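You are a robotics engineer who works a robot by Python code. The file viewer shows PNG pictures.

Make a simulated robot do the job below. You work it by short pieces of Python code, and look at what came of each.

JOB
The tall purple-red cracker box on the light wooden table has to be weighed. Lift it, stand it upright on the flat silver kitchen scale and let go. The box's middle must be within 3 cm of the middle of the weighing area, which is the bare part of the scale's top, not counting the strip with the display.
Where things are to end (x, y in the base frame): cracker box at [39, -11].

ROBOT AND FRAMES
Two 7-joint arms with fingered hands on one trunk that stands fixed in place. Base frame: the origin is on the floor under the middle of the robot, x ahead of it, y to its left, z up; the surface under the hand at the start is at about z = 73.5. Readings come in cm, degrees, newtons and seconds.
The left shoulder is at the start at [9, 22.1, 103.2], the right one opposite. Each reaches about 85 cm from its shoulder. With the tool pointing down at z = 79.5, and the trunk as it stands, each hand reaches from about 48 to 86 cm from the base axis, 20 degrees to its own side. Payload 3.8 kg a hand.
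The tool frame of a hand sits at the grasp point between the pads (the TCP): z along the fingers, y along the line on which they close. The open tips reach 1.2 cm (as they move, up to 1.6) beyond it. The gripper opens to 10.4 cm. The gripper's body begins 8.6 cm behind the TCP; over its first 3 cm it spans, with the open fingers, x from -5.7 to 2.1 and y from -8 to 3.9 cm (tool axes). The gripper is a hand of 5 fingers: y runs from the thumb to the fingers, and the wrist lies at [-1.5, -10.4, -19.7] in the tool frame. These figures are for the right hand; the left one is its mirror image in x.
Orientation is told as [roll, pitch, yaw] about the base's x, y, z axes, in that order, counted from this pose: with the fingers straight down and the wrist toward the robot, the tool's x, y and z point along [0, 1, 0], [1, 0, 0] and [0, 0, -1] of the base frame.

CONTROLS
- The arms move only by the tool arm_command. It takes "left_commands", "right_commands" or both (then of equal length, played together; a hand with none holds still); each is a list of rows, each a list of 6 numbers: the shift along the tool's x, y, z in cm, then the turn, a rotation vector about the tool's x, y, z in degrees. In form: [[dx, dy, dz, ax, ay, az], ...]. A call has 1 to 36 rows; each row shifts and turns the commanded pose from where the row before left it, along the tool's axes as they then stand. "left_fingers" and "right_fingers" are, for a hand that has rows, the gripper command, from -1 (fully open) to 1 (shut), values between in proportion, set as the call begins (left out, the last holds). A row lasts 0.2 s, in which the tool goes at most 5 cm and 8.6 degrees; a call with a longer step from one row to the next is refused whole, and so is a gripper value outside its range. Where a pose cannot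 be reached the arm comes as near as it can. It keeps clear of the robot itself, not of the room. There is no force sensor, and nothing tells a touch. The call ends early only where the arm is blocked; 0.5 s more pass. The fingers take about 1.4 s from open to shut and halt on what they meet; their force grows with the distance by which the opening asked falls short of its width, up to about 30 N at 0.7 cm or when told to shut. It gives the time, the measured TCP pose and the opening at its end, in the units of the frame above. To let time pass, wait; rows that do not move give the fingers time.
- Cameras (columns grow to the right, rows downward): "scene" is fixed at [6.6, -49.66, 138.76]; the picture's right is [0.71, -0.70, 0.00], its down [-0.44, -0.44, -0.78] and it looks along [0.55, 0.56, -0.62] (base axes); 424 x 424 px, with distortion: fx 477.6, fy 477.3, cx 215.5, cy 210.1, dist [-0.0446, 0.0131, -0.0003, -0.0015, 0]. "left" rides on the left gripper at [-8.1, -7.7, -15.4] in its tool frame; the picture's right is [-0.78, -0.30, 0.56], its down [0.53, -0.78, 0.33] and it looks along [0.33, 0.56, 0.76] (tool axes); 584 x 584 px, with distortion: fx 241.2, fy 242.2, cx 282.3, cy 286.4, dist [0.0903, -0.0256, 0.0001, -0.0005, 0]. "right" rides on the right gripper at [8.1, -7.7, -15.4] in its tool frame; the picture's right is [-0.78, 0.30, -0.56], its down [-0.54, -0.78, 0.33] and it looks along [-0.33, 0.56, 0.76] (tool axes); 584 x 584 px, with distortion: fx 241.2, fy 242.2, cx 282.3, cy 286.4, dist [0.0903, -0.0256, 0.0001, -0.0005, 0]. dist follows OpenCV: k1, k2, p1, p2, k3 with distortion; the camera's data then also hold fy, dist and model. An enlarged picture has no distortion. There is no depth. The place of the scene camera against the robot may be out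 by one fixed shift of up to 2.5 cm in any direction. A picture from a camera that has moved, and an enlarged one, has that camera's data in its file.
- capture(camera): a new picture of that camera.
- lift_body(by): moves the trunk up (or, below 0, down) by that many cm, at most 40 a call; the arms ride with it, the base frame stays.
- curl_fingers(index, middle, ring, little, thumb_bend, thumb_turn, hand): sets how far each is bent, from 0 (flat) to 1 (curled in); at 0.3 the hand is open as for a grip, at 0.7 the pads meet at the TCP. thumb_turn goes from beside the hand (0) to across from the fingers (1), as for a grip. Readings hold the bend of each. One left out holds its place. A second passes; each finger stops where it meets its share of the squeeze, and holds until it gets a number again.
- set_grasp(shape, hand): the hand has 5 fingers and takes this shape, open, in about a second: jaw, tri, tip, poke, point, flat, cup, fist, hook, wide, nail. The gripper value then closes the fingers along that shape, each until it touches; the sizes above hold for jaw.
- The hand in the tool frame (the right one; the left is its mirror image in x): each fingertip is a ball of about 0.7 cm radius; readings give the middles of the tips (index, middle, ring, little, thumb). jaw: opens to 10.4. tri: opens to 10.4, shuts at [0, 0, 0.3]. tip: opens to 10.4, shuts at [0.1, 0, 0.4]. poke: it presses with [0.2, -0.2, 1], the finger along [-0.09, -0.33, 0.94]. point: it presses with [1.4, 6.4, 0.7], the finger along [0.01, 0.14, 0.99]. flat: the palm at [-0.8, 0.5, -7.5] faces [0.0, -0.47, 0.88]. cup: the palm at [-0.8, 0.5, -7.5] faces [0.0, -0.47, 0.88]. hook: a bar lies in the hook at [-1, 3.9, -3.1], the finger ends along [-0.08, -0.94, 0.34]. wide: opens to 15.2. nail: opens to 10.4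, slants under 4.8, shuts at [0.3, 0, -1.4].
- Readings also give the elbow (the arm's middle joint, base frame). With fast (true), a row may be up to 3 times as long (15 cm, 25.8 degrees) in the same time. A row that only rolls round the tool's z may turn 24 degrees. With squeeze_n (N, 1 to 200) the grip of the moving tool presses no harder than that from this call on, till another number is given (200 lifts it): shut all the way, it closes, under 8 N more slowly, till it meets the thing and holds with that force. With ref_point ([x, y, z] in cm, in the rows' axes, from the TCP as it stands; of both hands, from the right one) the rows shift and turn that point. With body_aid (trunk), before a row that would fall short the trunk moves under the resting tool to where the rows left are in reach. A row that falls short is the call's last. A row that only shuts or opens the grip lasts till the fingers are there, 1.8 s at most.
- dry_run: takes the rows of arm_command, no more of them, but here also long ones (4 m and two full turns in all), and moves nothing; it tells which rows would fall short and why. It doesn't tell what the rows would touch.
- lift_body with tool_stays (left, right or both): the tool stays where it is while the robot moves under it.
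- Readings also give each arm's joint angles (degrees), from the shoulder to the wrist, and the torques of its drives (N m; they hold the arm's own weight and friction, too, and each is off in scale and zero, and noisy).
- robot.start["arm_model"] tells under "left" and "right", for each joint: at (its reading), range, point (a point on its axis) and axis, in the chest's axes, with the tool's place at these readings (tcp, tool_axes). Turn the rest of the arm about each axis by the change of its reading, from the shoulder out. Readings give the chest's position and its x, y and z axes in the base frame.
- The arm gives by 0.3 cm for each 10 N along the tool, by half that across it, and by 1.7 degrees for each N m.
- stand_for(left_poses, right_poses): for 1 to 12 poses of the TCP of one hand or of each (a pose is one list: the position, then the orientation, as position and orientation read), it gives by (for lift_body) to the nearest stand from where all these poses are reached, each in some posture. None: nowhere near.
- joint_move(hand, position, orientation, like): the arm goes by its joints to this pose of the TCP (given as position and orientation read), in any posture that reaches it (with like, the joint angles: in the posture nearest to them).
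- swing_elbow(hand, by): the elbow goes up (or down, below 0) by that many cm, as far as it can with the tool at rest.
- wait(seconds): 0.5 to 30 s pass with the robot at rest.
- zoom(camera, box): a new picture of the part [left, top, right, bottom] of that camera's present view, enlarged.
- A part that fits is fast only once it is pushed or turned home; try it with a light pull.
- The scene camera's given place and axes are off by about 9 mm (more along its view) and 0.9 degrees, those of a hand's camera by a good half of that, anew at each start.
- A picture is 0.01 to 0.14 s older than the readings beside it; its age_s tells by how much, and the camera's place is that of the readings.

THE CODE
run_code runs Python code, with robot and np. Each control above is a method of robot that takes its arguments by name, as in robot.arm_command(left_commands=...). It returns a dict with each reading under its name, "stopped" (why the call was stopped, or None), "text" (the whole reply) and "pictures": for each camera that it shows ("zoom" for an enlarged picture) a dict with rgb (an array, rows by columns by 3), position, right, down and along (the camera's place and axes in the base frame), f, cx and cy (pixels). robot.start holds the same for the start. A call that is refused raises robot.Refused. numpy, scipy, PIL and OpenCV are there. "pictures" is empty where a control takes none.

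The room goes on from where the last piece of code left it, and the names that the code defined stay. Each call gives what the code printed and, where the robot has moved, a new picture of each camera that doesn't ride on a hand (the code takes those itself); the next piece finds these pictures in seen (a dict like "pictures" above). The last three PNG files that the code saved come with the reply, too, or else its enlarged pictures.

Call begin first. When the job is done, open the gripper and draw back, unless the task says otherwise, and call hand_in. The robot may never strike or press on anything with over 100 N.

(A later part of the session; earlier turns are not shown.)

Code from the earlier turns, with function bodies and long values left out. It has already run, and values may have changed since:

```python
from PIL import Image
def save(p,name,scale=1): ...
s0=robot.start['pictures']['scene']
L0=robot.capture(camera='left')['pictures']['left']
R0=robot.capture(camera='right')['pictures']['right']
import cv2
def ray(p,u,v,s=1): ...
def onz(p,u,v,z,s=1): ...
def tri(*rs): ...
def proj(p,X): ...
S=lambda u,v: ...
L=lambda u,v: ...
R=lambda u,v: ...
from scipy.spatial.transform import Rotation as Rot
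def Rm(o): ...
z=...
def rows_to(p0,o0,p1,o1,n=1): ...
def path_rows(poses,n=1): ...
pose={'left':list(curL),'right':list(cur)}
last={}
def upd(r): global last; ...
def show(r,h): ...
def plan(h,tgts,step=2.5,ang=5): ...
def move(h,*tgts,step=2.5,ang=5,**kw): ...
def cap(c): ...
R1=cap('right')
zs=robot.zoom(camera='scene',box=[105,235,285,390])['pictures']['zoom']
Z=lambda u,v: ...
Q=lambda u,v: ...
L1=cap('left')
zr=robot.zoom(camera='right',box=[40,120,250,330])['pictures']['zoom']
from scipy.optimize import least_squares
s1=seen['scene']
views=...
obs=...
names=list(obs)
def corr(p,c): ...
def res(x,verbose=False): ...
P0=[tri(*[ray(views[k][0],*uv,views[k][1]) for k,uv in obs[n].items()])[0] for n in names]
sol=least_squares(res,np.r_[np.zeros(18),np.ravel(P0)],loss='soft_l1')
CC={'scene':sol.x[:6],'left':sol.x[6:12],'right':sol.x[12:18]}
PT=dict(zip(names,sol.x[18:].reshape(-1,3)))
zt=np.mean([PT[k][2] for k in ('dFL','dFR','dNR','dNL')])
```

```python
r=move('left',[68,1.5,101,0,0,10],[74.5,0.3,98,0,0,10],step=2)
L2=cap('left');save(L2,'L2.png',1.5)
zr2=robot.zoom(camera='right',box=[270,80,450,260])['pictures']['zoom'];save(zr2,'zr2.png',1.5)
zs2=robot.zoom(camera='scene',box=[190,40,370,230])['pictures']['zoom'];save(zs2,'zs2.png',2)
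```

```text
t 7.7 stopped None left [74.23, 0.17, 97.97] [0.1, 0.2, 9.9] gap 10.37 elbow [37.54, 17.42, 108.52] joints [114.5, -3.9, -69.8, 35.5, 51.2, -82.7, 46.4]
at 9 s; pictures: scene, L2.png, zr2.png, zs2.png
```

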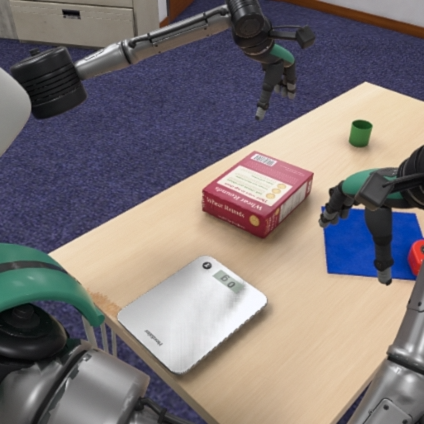

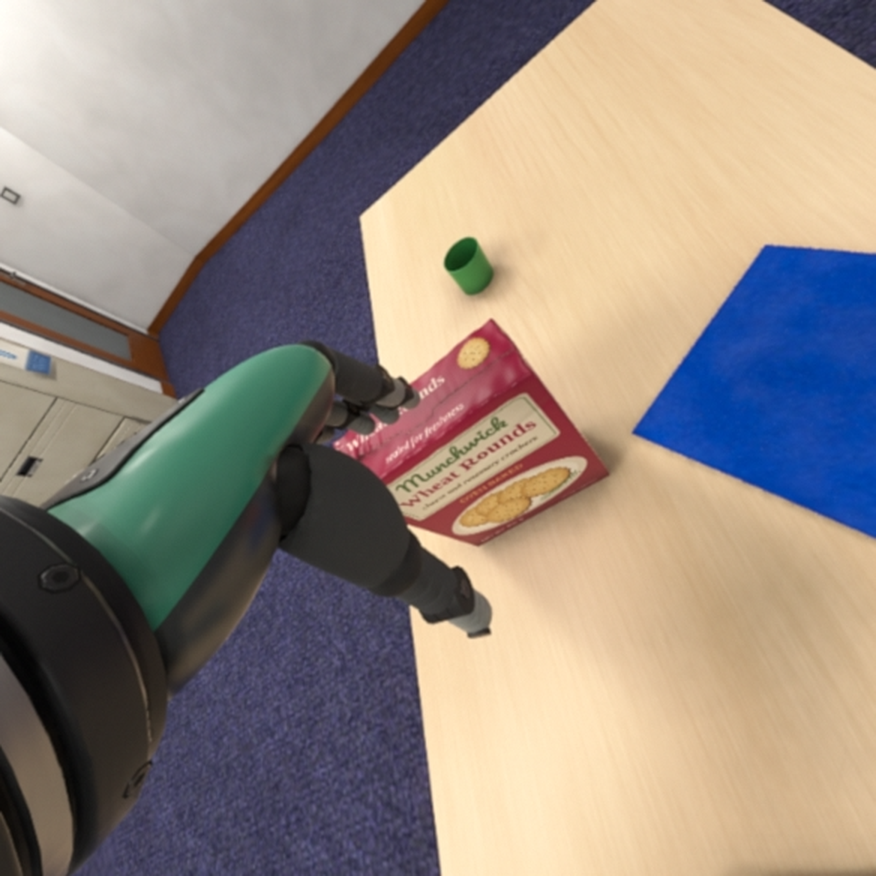

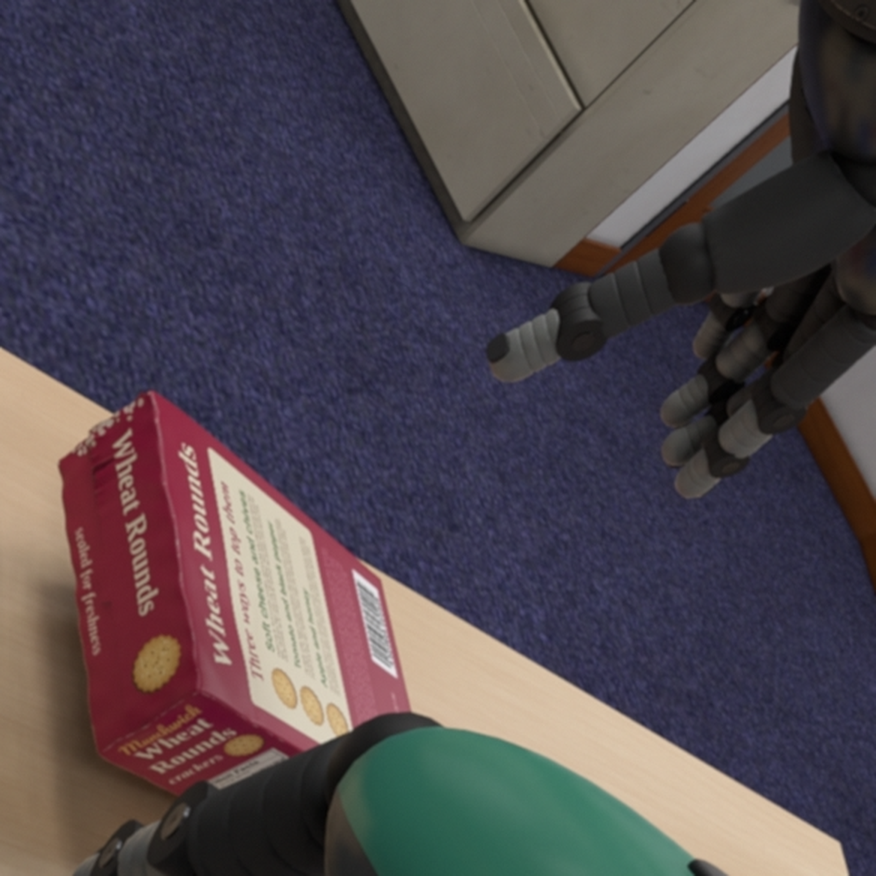

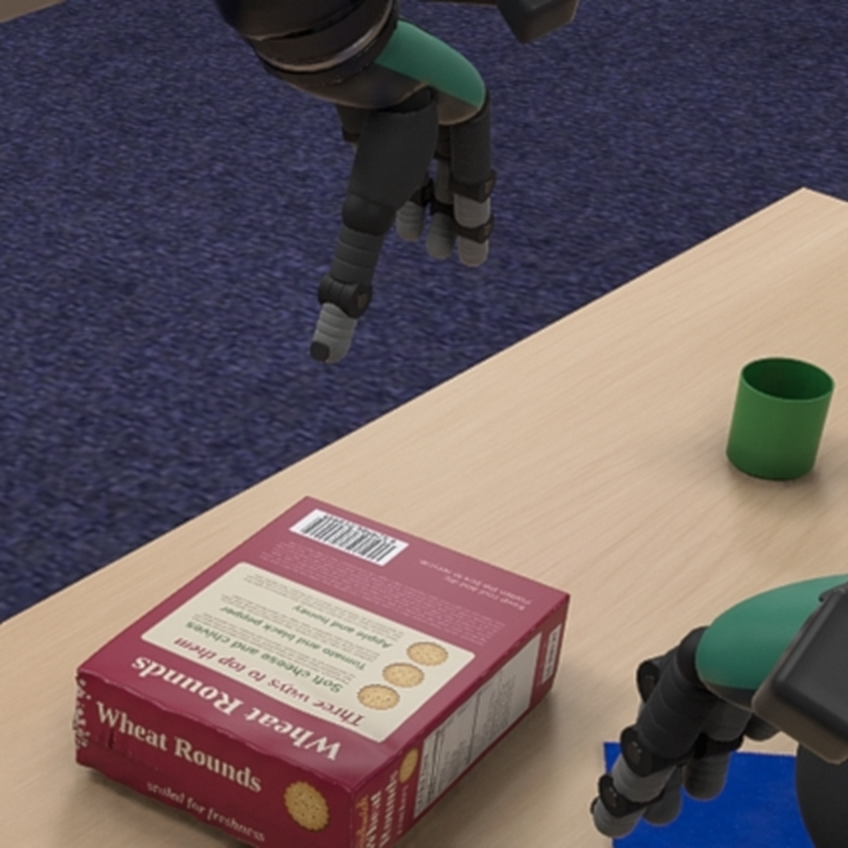

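```python
Lc=corr(L2,CC['left'])
for n in ['FTR','BTR','FBR','FBL','clA','clB']: print(n,((proj(Lc,PT[n])[0]+0.5)*1.5-0.5).round(0))
r=robot.wait(seconds=1);upd(r)
r=move('left',[62,6,101,0,0,10],step=2)
L3=cap('left');save(L3,'L3.png',2)
R3=cap('right');save(R3,'R3.png',2)
zs3=robot.zoom(camera='scene',box=[170,130,330,290])['pictures']['zoom'];save(zs3,'zs3.png',2.5)
```

```text
FTR [620. 474.]
BTR [558. 390.]
FBR [658. 530.]
FBL [505. 594.]
clA [637. 434.]
clB [767. 244.]
t 11.5 stopped None left [62.33, 5.97, 101.1] [0.0, -0.2, 10.2] gap 10.37 elbow [36.8, 31.33, 106.1] joints [109.9, 22.9, -64.9, 87.4, 55.3, -102.9, 62.8]
at 11 s; pictures: scene, L3.png, R3.png, zs3.png
```

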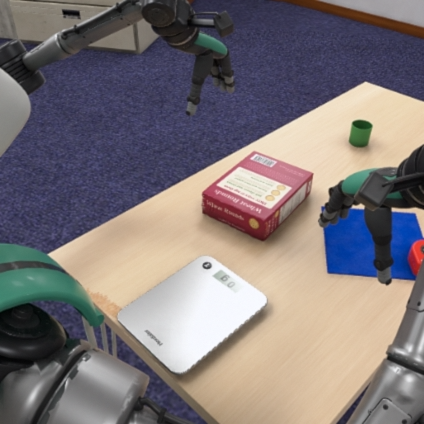

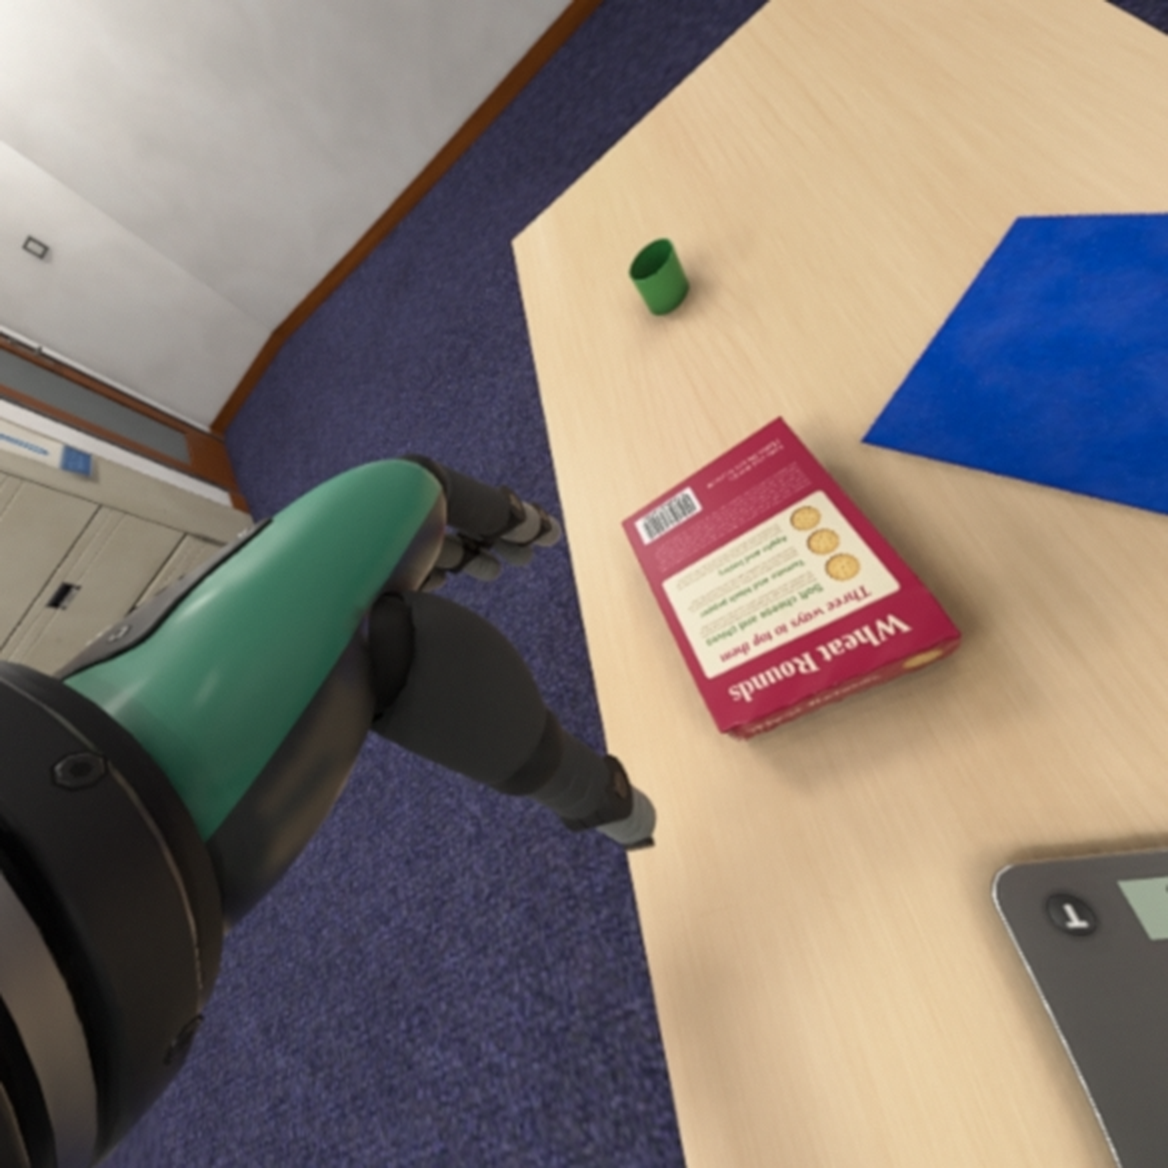

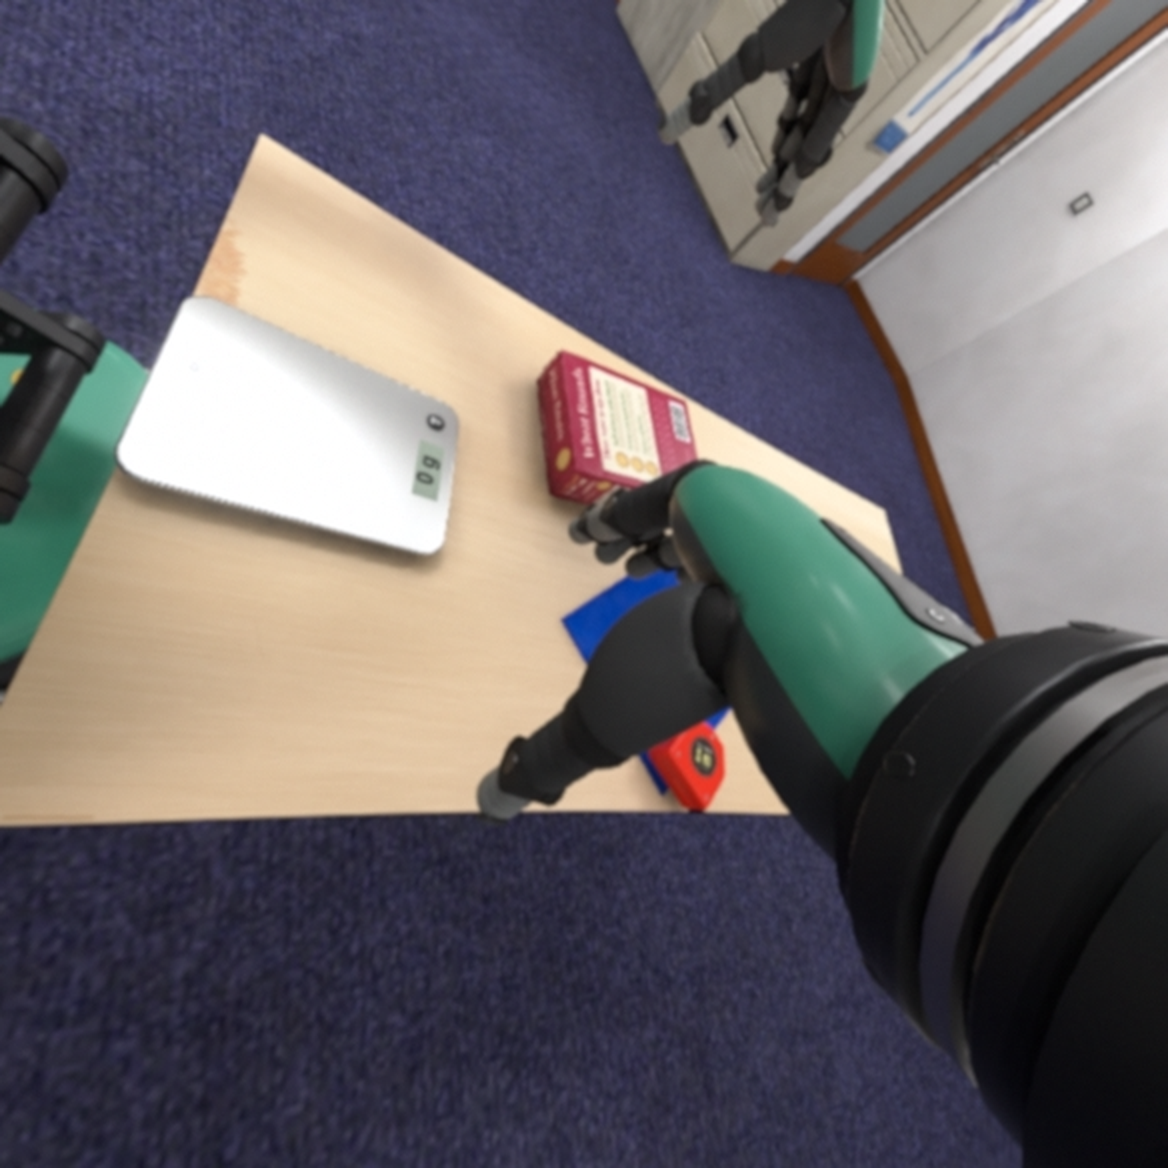

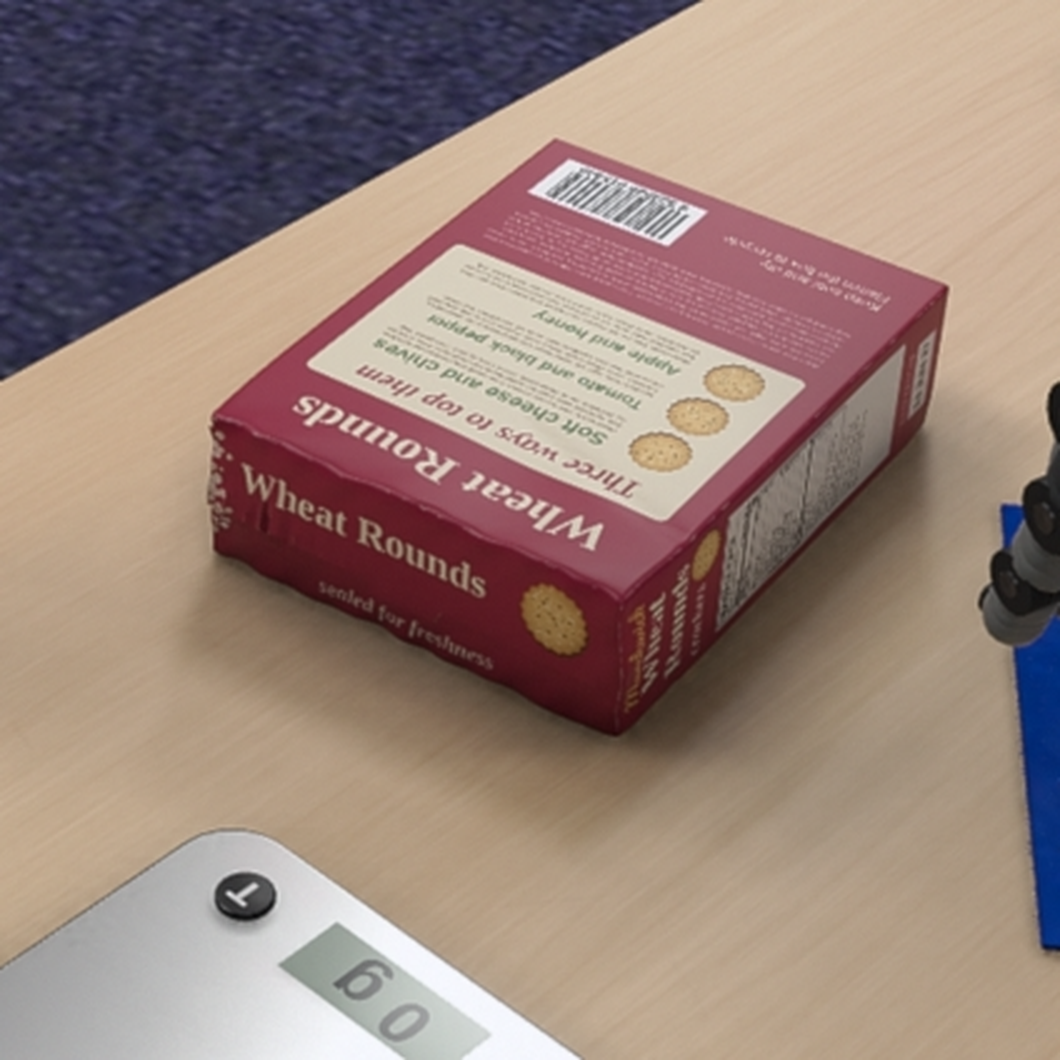

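```python
Lc=corr(L2,CC['left'])
print('L2 FBR',onz(Lc,609,474,73.3,1.5).round(1),'FBL',onz(Lc,479,545,73.3,1.5).round(1),'FTR',onz(Lc,533,372,93.7,1.5).round(1))
L3c=corr(L3,CC['left']);R3c=corr(R3,CC['right']);Z3c=corr(zs3,CC['scene'])
B={}
B['farL']=tri(ray(L3c,622,522,2),ray(Z3c,556,139,2.5),ray(R3c,687,402,2))
B['farR']=tri(ray(L3c,780,417,2),ray(Z3c,949,286,2.5))
B['nearR']=tri(ray(L3c,962,635,2),ray(Z3c,624,597,2.5))
B['nearL']=tri(ray(L3c,722,731,2),ray(Z3c,212,418,2.5),ray(R3c,561,350,2))
for k in B: print(k,B[k])
b={k:v[0] for k,v in B.items()}
print('w',np.linalg.norm(b['farL']-b['farR']),np.linalg.norm(b['nearL']-b['nearR']),'len',np.linalg.norm(b['farL']-b['nearL']),np.linalg.norm(b['farR']-b['nearR']))
d=b['farL']-b['nearL']+b['farR']-b['nearR'];print('yaw',np.degrees(np.arctan2(d[1],d[0])),'c',np.mean(list(b.values()),0))
r=robot.set_grasp(shape='wide',hand='left');upd(r);print(r['left_finger_gap'],r['left_bend'],r['left_fingertips'])
r=robot.curl_fingers(hand='left',index=0,middle=0,ring=0,little=0,thumb_bend=0,thumb_turn=1);upd(r);print(r['left_finger_gap'],r['left_bend'],r['left_fingertips'])
save(cap('left'),'L4.png',1.5)
zr4=robot.zoom(camera='right',box=[310,0,470,160])['pictures']['zoom'];save(zr4,'zr4.png',1.5)
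```

```text
L2 FBR [79.  -6.2 73.3] FBL [75.7  9.2 73.3] FTR [80.4 -5.9 93.7]
farL (array([81.74, 10.46, 79.13]), [0.04, 0.07, 0.1])
farR (array([84.06, -5.08, 79.1 ]), [0.02, 0.02])
nearR (array([63.54, -8.05, 79.21]), [0.01, 0.01])
nearL (array([61.4 ,  7.29, 78.9 ]), [0.12, 0.08, 0.08])
w 15.71225318024121 15.491652590992349 len 20.586825884531102 20.734111989665728
yaw 8.545850302992385 c [72.685  1.155 79.085]
15.1 [0.15, 0.17, 0.16, 0.05, 0.0, 1.0] [[-0.57, 8.25, -1.4], [1.07, 8.2, -1.19], [2.8, 7.86, -1.31], [4.49, 7.44, -3.4], [0.04, -8.33, -1.52]]
15.98 [0.0, 0.09, 0.01, 0.0, 0.09, 0.99] [[-1.09, 9.56, -2.4], [1.1, 9.32, -1.11], [3.28, 9.68, -2.35], [5.4, 7.56, -3.66], [-0.34, -7.82, -0.74]]
at 14 s; pictures: scene, L4.png, zr4.png
```

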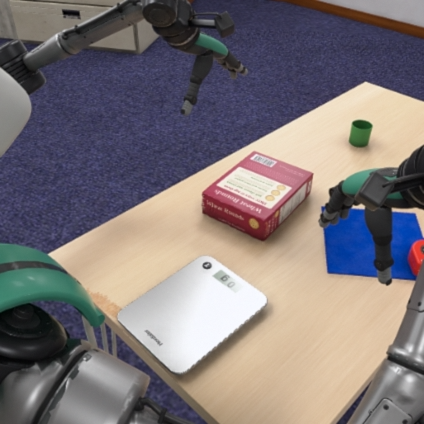

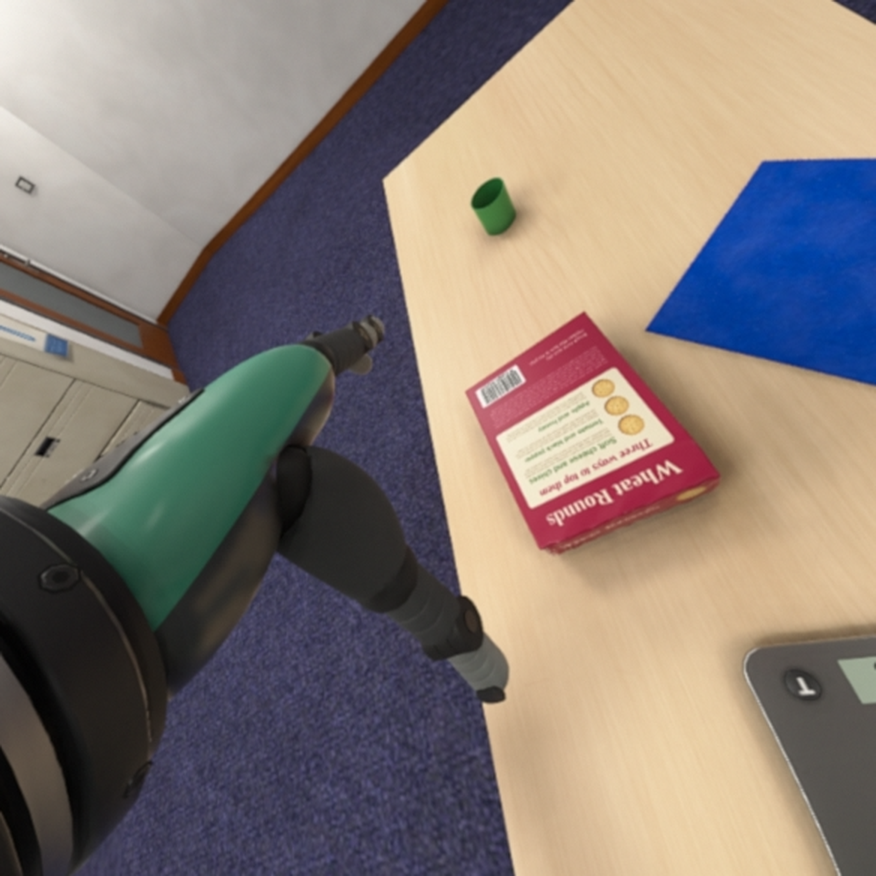

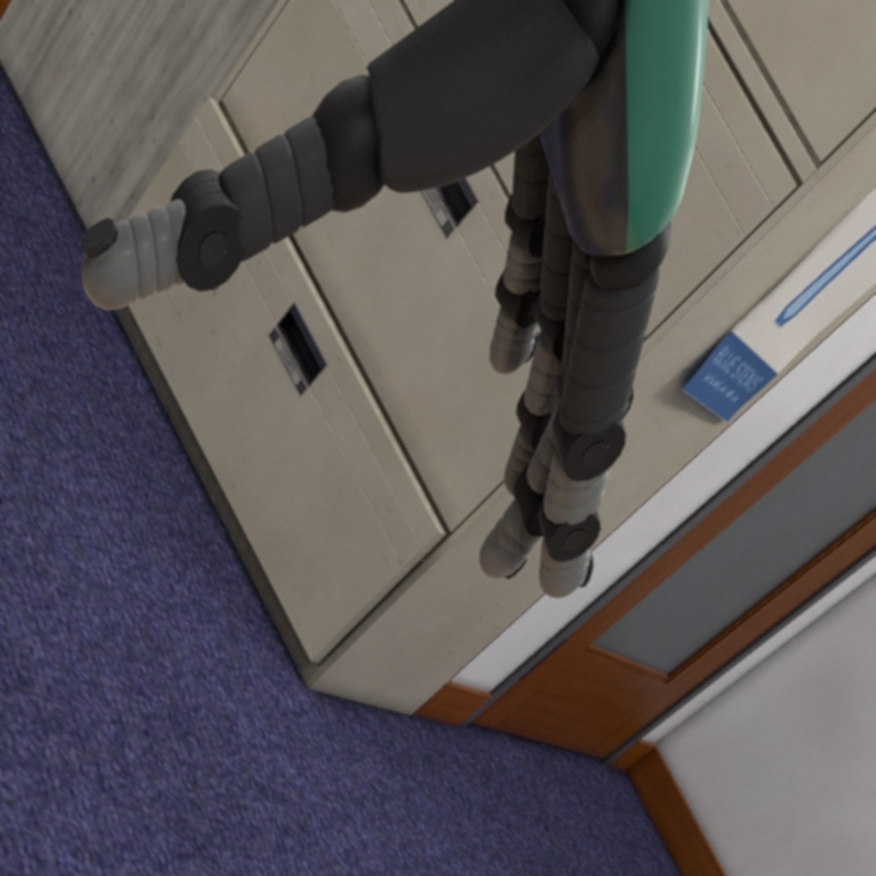

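```python
r=robot.set_grasp(shape='jaw',hand='left');upd(r)
r=robot.set_grasp(shape='point',hand='right');upd(r);print(r['right_bend'],r['right_fingertips'])
for ph in [-45,-60,-75,-90]:
    print(ph,[robot.stand_for(left_poses=[[x,22,76.2,0,-90,ph],[x-7*np.cos(np.radians(ph)),22-7*np.sin(np.radians(ph)),76.2,0,-90,ph]])['by'] for x in (55,60,66,70)])
def rect(p,zp,x0=25,x1=100,y0=-30,y1=35,k=14):
    xs=np.arange(x1,x0,-1/k);ys=np.arange(y1,y0,-1/k)
    X,Y=np.meshgrid(xs,ys,indexing='ij')
    P=np.stack([X.ravel(),Y.ravel(),np.full(X.size,zp)],1)-np.array(p['position'])
    a=P@p['along'];x=P@p['right']/a;y=P@p['down']/a
    d=p.get('dist');
    if d is not None:
        r2=np.minimum(x*x+y*y,3.2);g=1+d[0]*r2+d[1]*r2**2
        x,y=x*g+2*d[2]*x*y+d[3]*(r2+2*x*x),y*g+d[2]*(r2+2*y*y)+2*d[3]*x*y
    u=np.where(a>0,x*p['f']+p['cx'],-10);v=y*p.get('fy',p['f'])+p['cy']
    im=cv2.remap(p['rgb'],u.reshape(X.shape).astype('f4'),v.reshape(X.shape).astype('f4'),cv2.INTER_CUBIC)
    return im,(lambda uv:np.stack([x1-np.array(uv)[...,1]/k,y1-np.array(uv)[...,0]/k],-1))
def gridded(im,x0=25,x1=100,y0=-30,y1=35,k=14):
    im=im.copy()
    for x in range(int(np.ceil(x0/5))*5,int(x1)+1,5):
        v=int((x1-x)*k);cv2.line(im,(0,v),(im.shape[1],v),(0,255,255),1);cv2.putText(im,str(x),(2,v-2),0,0.45,(255,255,0),1)
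    for y in range(int(np.ceil(y0/5))*5,int(y1)+1,5):
        u=int((y1-y)*k);cv2.line(im,(u,0),(u,im.shape[0]),(0,255,255),1);cv2.putText(im,str(y),(u+2,12),0,0.45,(255,255,0),1)
    return im
Image.fromarray(gridded(rect(L3c,73.3)[0])).save('topL.png')
zs4=robot.zoom(camera='scene',box=[290,140,424,300])['pictures']['zoom'];save(zs4,'zs4.png',1.5)
save(cap('right'),'R4.png',1.5)
```

```text
[0.27, 0.97, 0.98, 0.97, 0.99, 0.58] [[1.3, 6.1, 0.24], [-1.02, -0.88, -5.17], [-2.5, -0.98, -6.01], [-3.55, -0.92, -6.2], [1.86, 3.3, -2.8]]
-45 [-10.0, -10.0, -10.0, -10.0]
-60 [-10.0, -10.0, -10.0, -10.0]
-75 [-10.0, -10.0, -10.0, None]
-90 [-10.0, None, None, None]
at 19 s; pictures: scene, topL.png, zs4.png, R4.png
```

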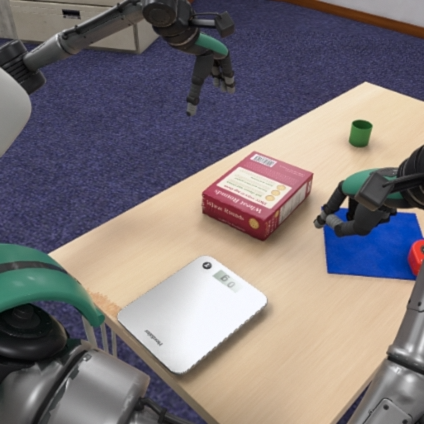

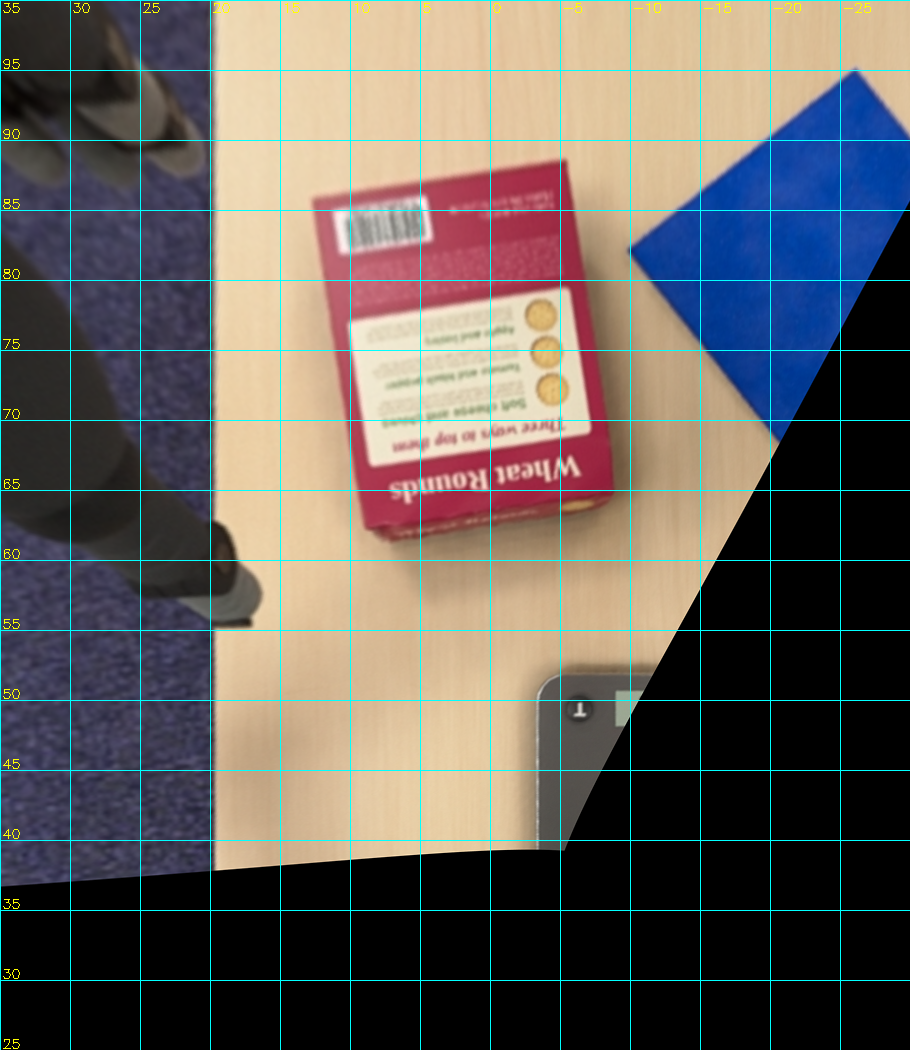

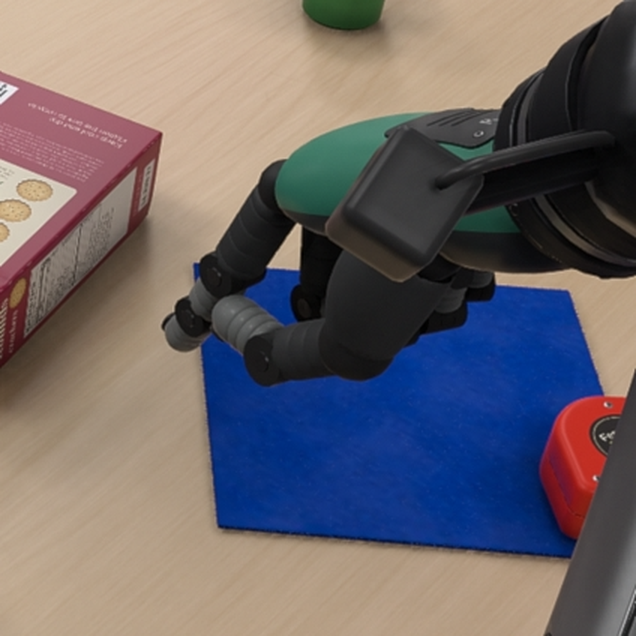

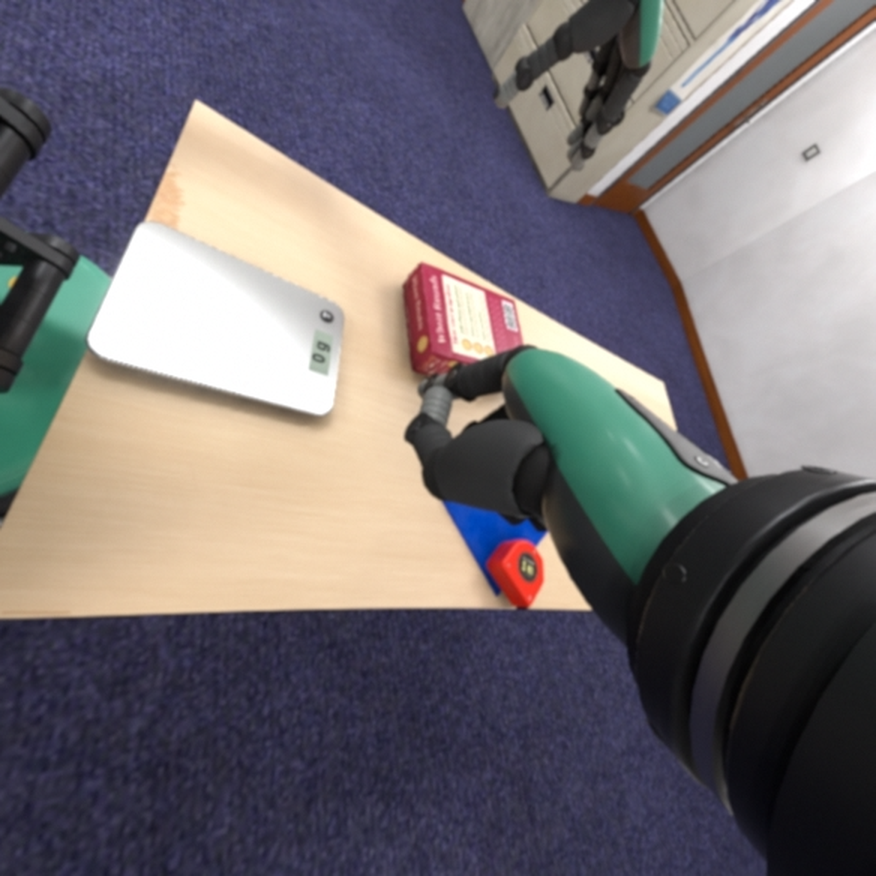

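```python
r=move('left',[60,33,98,0,0,-60])
TIP=np.array([1.3,6.1,0.24])
def tippose(p,o): return list(np.array(p,float)-Rm(o)@TIP)+list(o)
piv=np.array([81.7,10.5]);c0=np.array([66.6,-8.3])
def rot2(a): a=np.radians(a);return np.array([[np.cos(a),-np.sin(a)],[np.sin(a),np.cos(a)]])
arc=[tippose(list(piv+rot2(-a)@(c0-piv))+[76.8],[0,-10,65-a*0.55]) for a in range(0,71,10)]
pre=[tippose([66.9,-11.5,88],[0,-10,65]),tippose([66.9,-11.0,76.8],[0,-10,65])]
print(np.round(pre+arc,1))
print(robot.dry_run(right_commands=path_rows([pose['right']]+pre+arc,2))['text'])
# box pose estimator
sift=cv2.SIFT_create(contrastThreshold=0.02)
ZB=79.1
def feats(p,zp=ZB,**kw):
    im,f=rect(p,zp,x0=45,x1=95,y0=-15,y1=35,k=20)
    kp,de=sift.detectAndCompute(cv2.cvtColor(im,cv2.COLOR_RGB2GRAY),None)
    return f(np.array([k.pt for k in kp])),de,im,f
bc0=np.array([72.685,1.155]);by0=8.55
Pt,Dt,_,_=feats(Z3c);Pl=(Pt-bc0)@rot2(by0);m=(np.abs(Pl[:,0])<9.8)&(np.abs(Pl[:,1])<7.3);Pl=Pl[m];Dt=Dt[m];print(len(Pl))
def boxpose(p,name=None):
    P,D,im,f=feats(p)
    ms=[a for a,b_ in cv2.BFMatcher().knnMatch(Dt,D,k=2) if a.distance<0.8*b_.distance]
    A=np.float32([Pl[a.queryIdx] for a in ms]);Bq=np.float32([P[a.trainIdx] for a in ms])
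    M,inl=cv2.estimateAffinePartial2D(A,Bq,ransacReprojThreshold=0.25)
    c=M[:,2];yaw=np.degrees(np.arctan2(M[1,0],M[0,0]));sc=np.hypot(M[0,0],M[1,0])
    print('box',c.round(2),round(yaw,1),'scale',round(sc,3),'inl',int(inl.sum()))
    if name:
        im=gridded(im,45,95,-15,35,20)
        cs=np.array([[1,1],[1,-1],[-1,-1],[-1,1]])*[10.3,7.8]@rot2(yaw).T+c
        cv2.polylines(im,[np.int32(np.stack([(35-cs[:,1])*20,(95-cs[:,0])*20],1))],True,(0,255,0),1)
        Image.fromarray(im).save(name)
    return c,yaw
def zoom(c,box): return corr(robot.zoom(camera=c,box=box)['pictures']['zoom'],CC[c])
bp=boxpose(zoom('scene',[150,100,330,280]))
r=move('right',pre[0]);r=move('right',pre[1],step=1.5)
save(zoom('scene',[220,140,380,300]),'a.png',2)
save(cap('left'),'b.png',1.5)
```

```text
t 24.7 stopped None left [59.87, 33.06, 97.87] [0.1, -0.5, -60.1] gap 9.77 elbow [27.24, 45.2, 101.6] joints [94.8, 56.3, -45.9, 73.7, 100.1, -93.8, -41.6]
[[ 65.5 -17.5  87.2   0.  -10.   65. ]
 [ 65.5 -17.   76.    0.  -10.   65. ]
 [ 65.2 -14.3  76.    0.  -10.   65. ]
 [ 61.6 -11.3  76.    0.  -10.   59.5]
 [ 58.6  -7.7  76.    0.  -10.   54. ]
 [ 56.2  -3.6  76.    0.  -10.   48.5]
 [ 54.5   0.7  76.    0.  -10.   43. ]
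 [ 53.6   5.3  76.    0.  -10.   37.5]
 [ 53.4   9.9  76.    0.  -10.   32. ]
 [ 54.   14.4  76.    0.  -10.   26.5]]
every row is in reach
right fingertips at the last pose, as now bent (base frame): [[58.7, 18.3, 76.8], [53.0, 12.8, 81.7], [53.3, 11.3, 82.1], [53.8, 10.1, 82.5], [55.6, 17.2, 79.3]]
2188
box [72.7   1.17] 8.6 scale 1.001 inl 292
t 30.2 stopped None right [65.68, -17.53, 87.06] [-0.3, -10.0, 65.2] gap 0.0 elbow [31.29, -37.11, 92.14] joints [74.6, 34.6, -31.6, 75.2, 84.1, -81.4, -42.3]
t 32.6 stopped None right [65.45, -16.88, 76.21] [0.1, -10.3, 65.1] gap 0.0 elbow [29.11, -37.1, 88.45] joints [64.3, 34.0, -33.7, 72.9, 83.7, -71.6, -50.4]
at 33 s; pictures: scene, a.png, b.png
```

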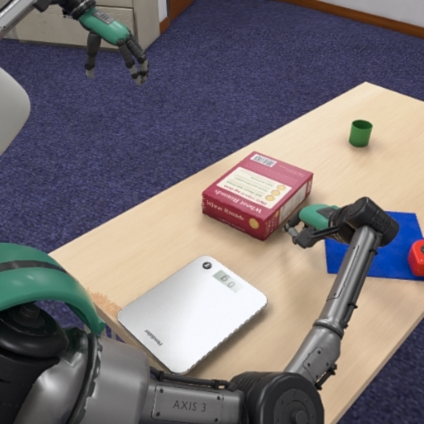

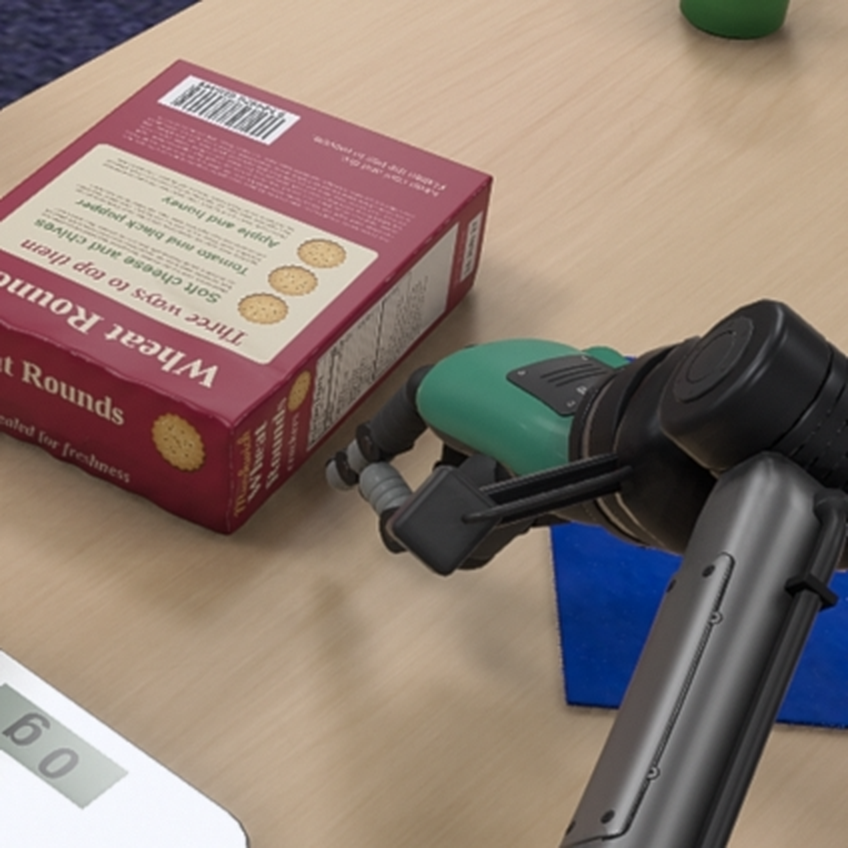

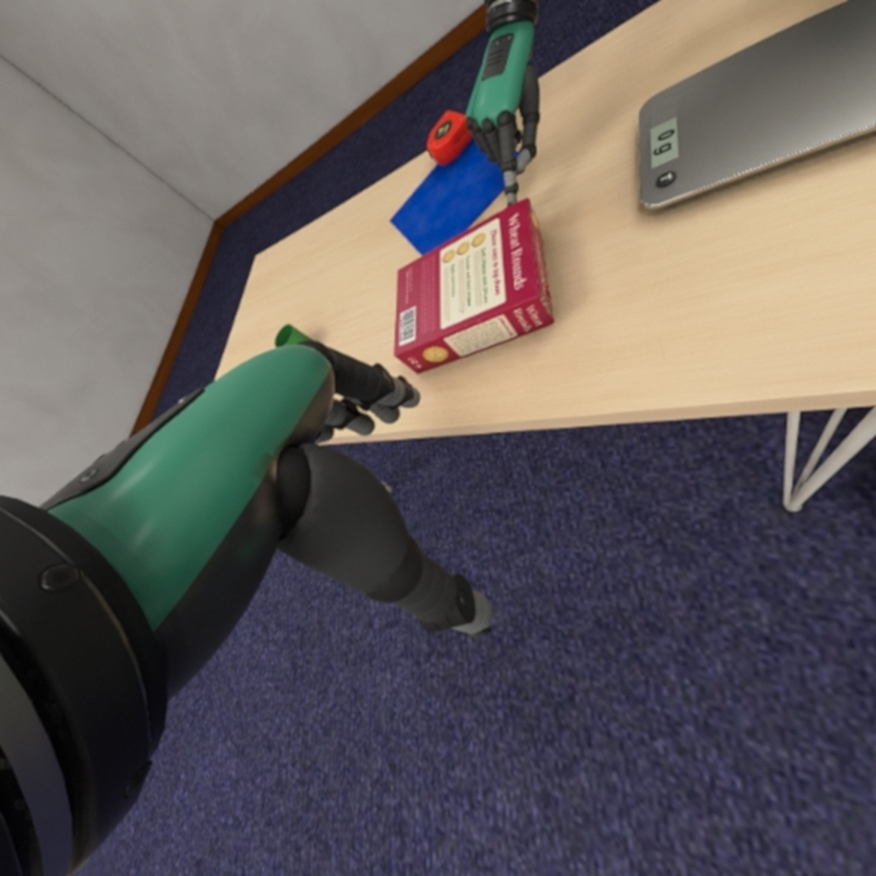

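```python
def arcpose(a): return tippose(list(piv+rot2(-a)@(c0-piv))+[76.8],[0,-10,65-a*0.55])
def tipnow():
    return np.array(pose['right'][:3])+Rm(pose['right'][3:])@np.array(last['right_fingertips'][0])
def report(name='a.png'):
    global bp
    zz=zoom('scene',[150,100,330,280]);save(zz,name,2)
    bp=boxpose(zz)
    ll=corr(cap('left'),CC['left']);save(ll,'b.png',1.5)
    try: boxpose(ll)
    except Exception as e: print('left fail')
    t=tipnow();print('tip',t.round(2),'local',((t[:2]-bp[0])@rot2(bp[1])).round(2),last['right_fingertips'][0])
r=move('right',arcpose(0),arcpose(5),arcpose(10),arcpose(15),step=0.6)
report()
```

```text
t 39.3 stopped None right [60.08, -9.64, 75.91] [0.0, -9.8, 56.4] gap 0.0 elbow [26.13, -38.16, 85.54] joints [55.2, 36.7, -36.8, 96.9, 68.7, -63.5, -22.9]
box [71.97  4.17] -4.5 scale 0.999 inl 195
box [72.1   4.12] -5.4 scale 0.991 inl 12
tip [62.29 -3.77 76.74] local [-9.04 -8.67] [1.41, 6.16, 0.22]
at 41 s; pictures: scene, a.png, b.png
```

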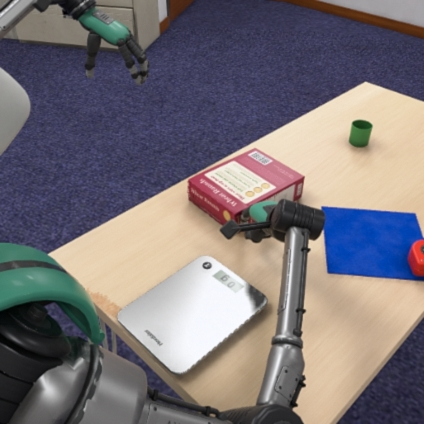

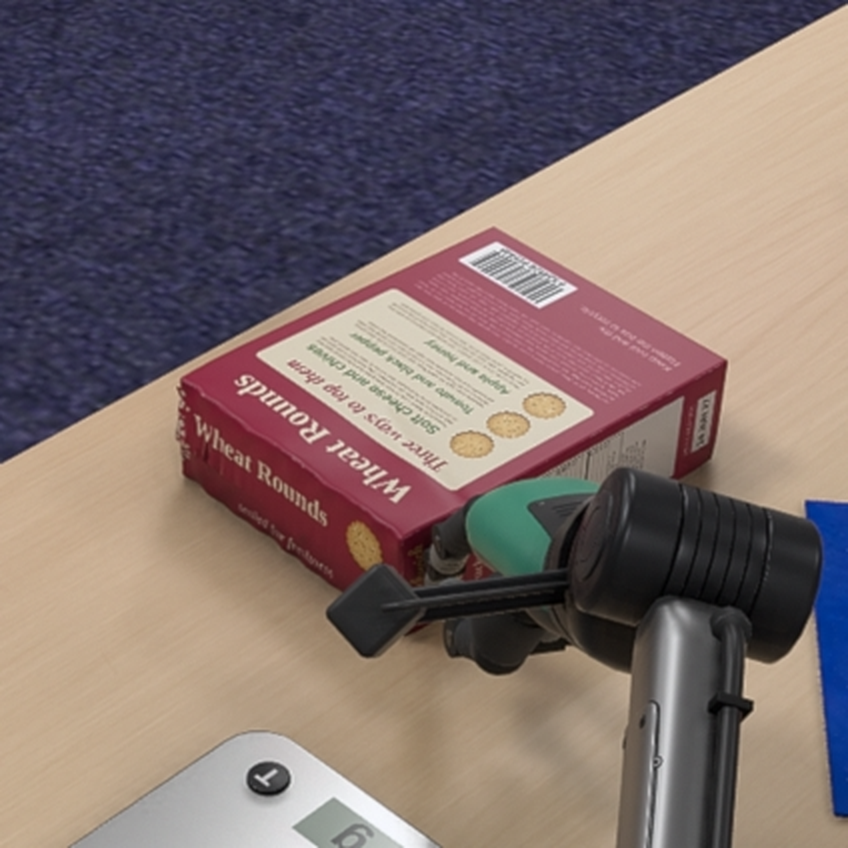

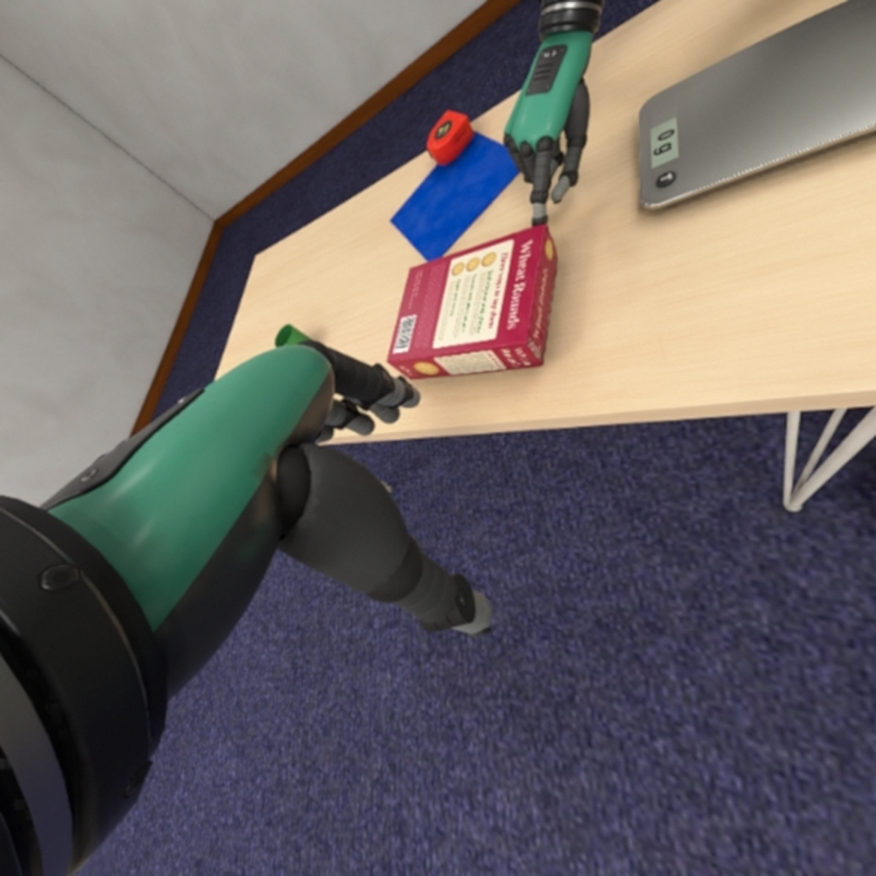

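```python
for ph in [-35,-45,-55,-65]:
    print(ph,[(x,robot.stand_for(left_poses=[[x,22,76.2,0,-90,ph],[x-5*np.cos(np.radians(ph)),22-5*np.sin(np.radians(ph)),76.2,0,-90,ph],[x+1,20,83,0,-70,ph]])['by']) for x in (66,68,70,72,74,76,78)])
save(zoom('right',[150,150,400,400]),'c.png',1.5)
```

```text
-35 [(66, -10.0), (68, -10.0), (70, -10.0), (72, -10.0), (74, -10.0), (76, -10.0), (78, -10.0)]
-45 [(66, -10.0), (68, -10.0), (70, -10.0), (72, -10.0), (74, -10.0), (76, -10.0), (78, -10.0)]
-55 [(66, -10.0), (68, -10.0), (70, -10.0), (72, -10.0), (74, -10.0), (76, None), (78, None)]
-65 [(66, -10.0), (68, -10.0), (70, -10.0), (72, None), (74, None), (76, None), (78, None)]
at 46 s; pictures: scene, c.png
```

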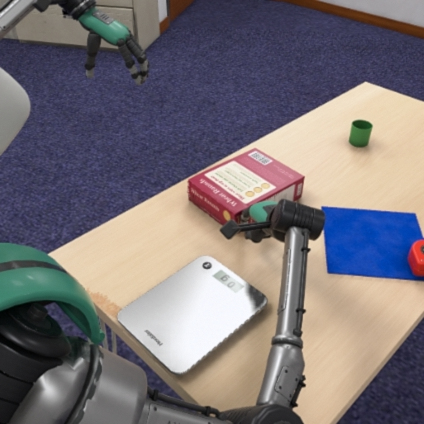

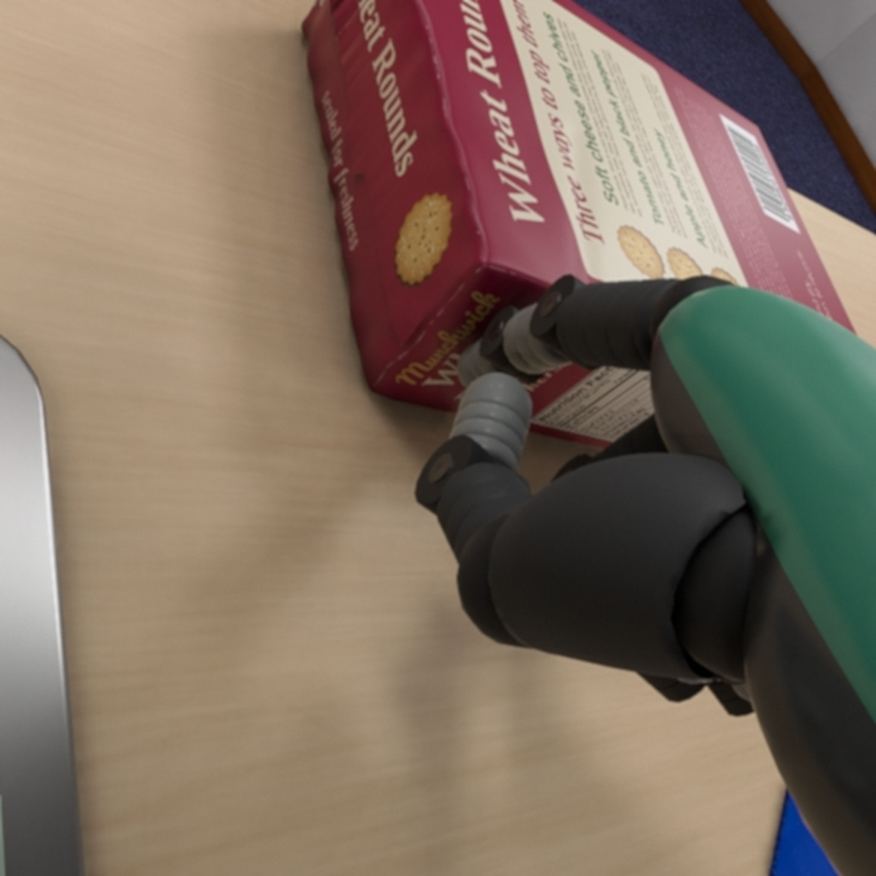

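```python
def hyaw(psi): return 65-(8.5-psi)*0.55
def stroke(da,lx=-7.8,cor=(11.5,4.5)):
    c,psi=bp
    W=lambda q:c+rot2(psi)@np.array(q,float)
    t=((tipnow()[:2]-c)@rot2(psi))
    o=lambda a:[0,-10,hyaw(psi-a)]
    pts=[tippose(list(W([t[0],-9.2]))+[76.8],o(0)),tippose(list(W([lx,-9.2]))+[76.8],o(0))]
    pv=W(cor);cc=W([lx,-8.65])
    for a in np.linspace(0,da,4): pts.append(tippose(list(pv+rot2(-a)@(cc-pv))+[76.8],o(a)))
    r=move('right',*pts,step=0.6)
    report()
stroke(14);stroke(14)
```

```text
t 52.2 stopped None right [58.23, -4.07, 75.93] [0.2, -9.9, 50.3] gap 0.0 elbow [26.69, -35.9, 84.26] joints [54.4, 32.1, -40.6, 103.1, 54.9, -63.2, -6.3]
box [72.1   7.15] -17.0 scale 0.998 inl 144
box [72.09  7.05] -17.7 scale 0.976 inl 10
tip [61.04  1.53 76.78] local [-8.92 -8.61] [1.41, 6.16, 0.22]
t 59.7 stopped None right [57.59, 1.7, 76.04] [0.0, -10.2, 43.4] gap 9.62 elbow [27.88, -32.2, 83.04] joints [55.0, 23.9, -45.2, 104.0, 39.3, -65.8, 8.6]
box [72.84 10.11] -29.7 scale 0.995 inl 78
box [72.99 10.02] -30.1 scale 1.003 inl 21
tip [61.06  6.88 77.17] local [-8.64 -8.64] [1.38, 6.18, -0.04]
at 62 s; pictures: scene, a.png, b.png
```

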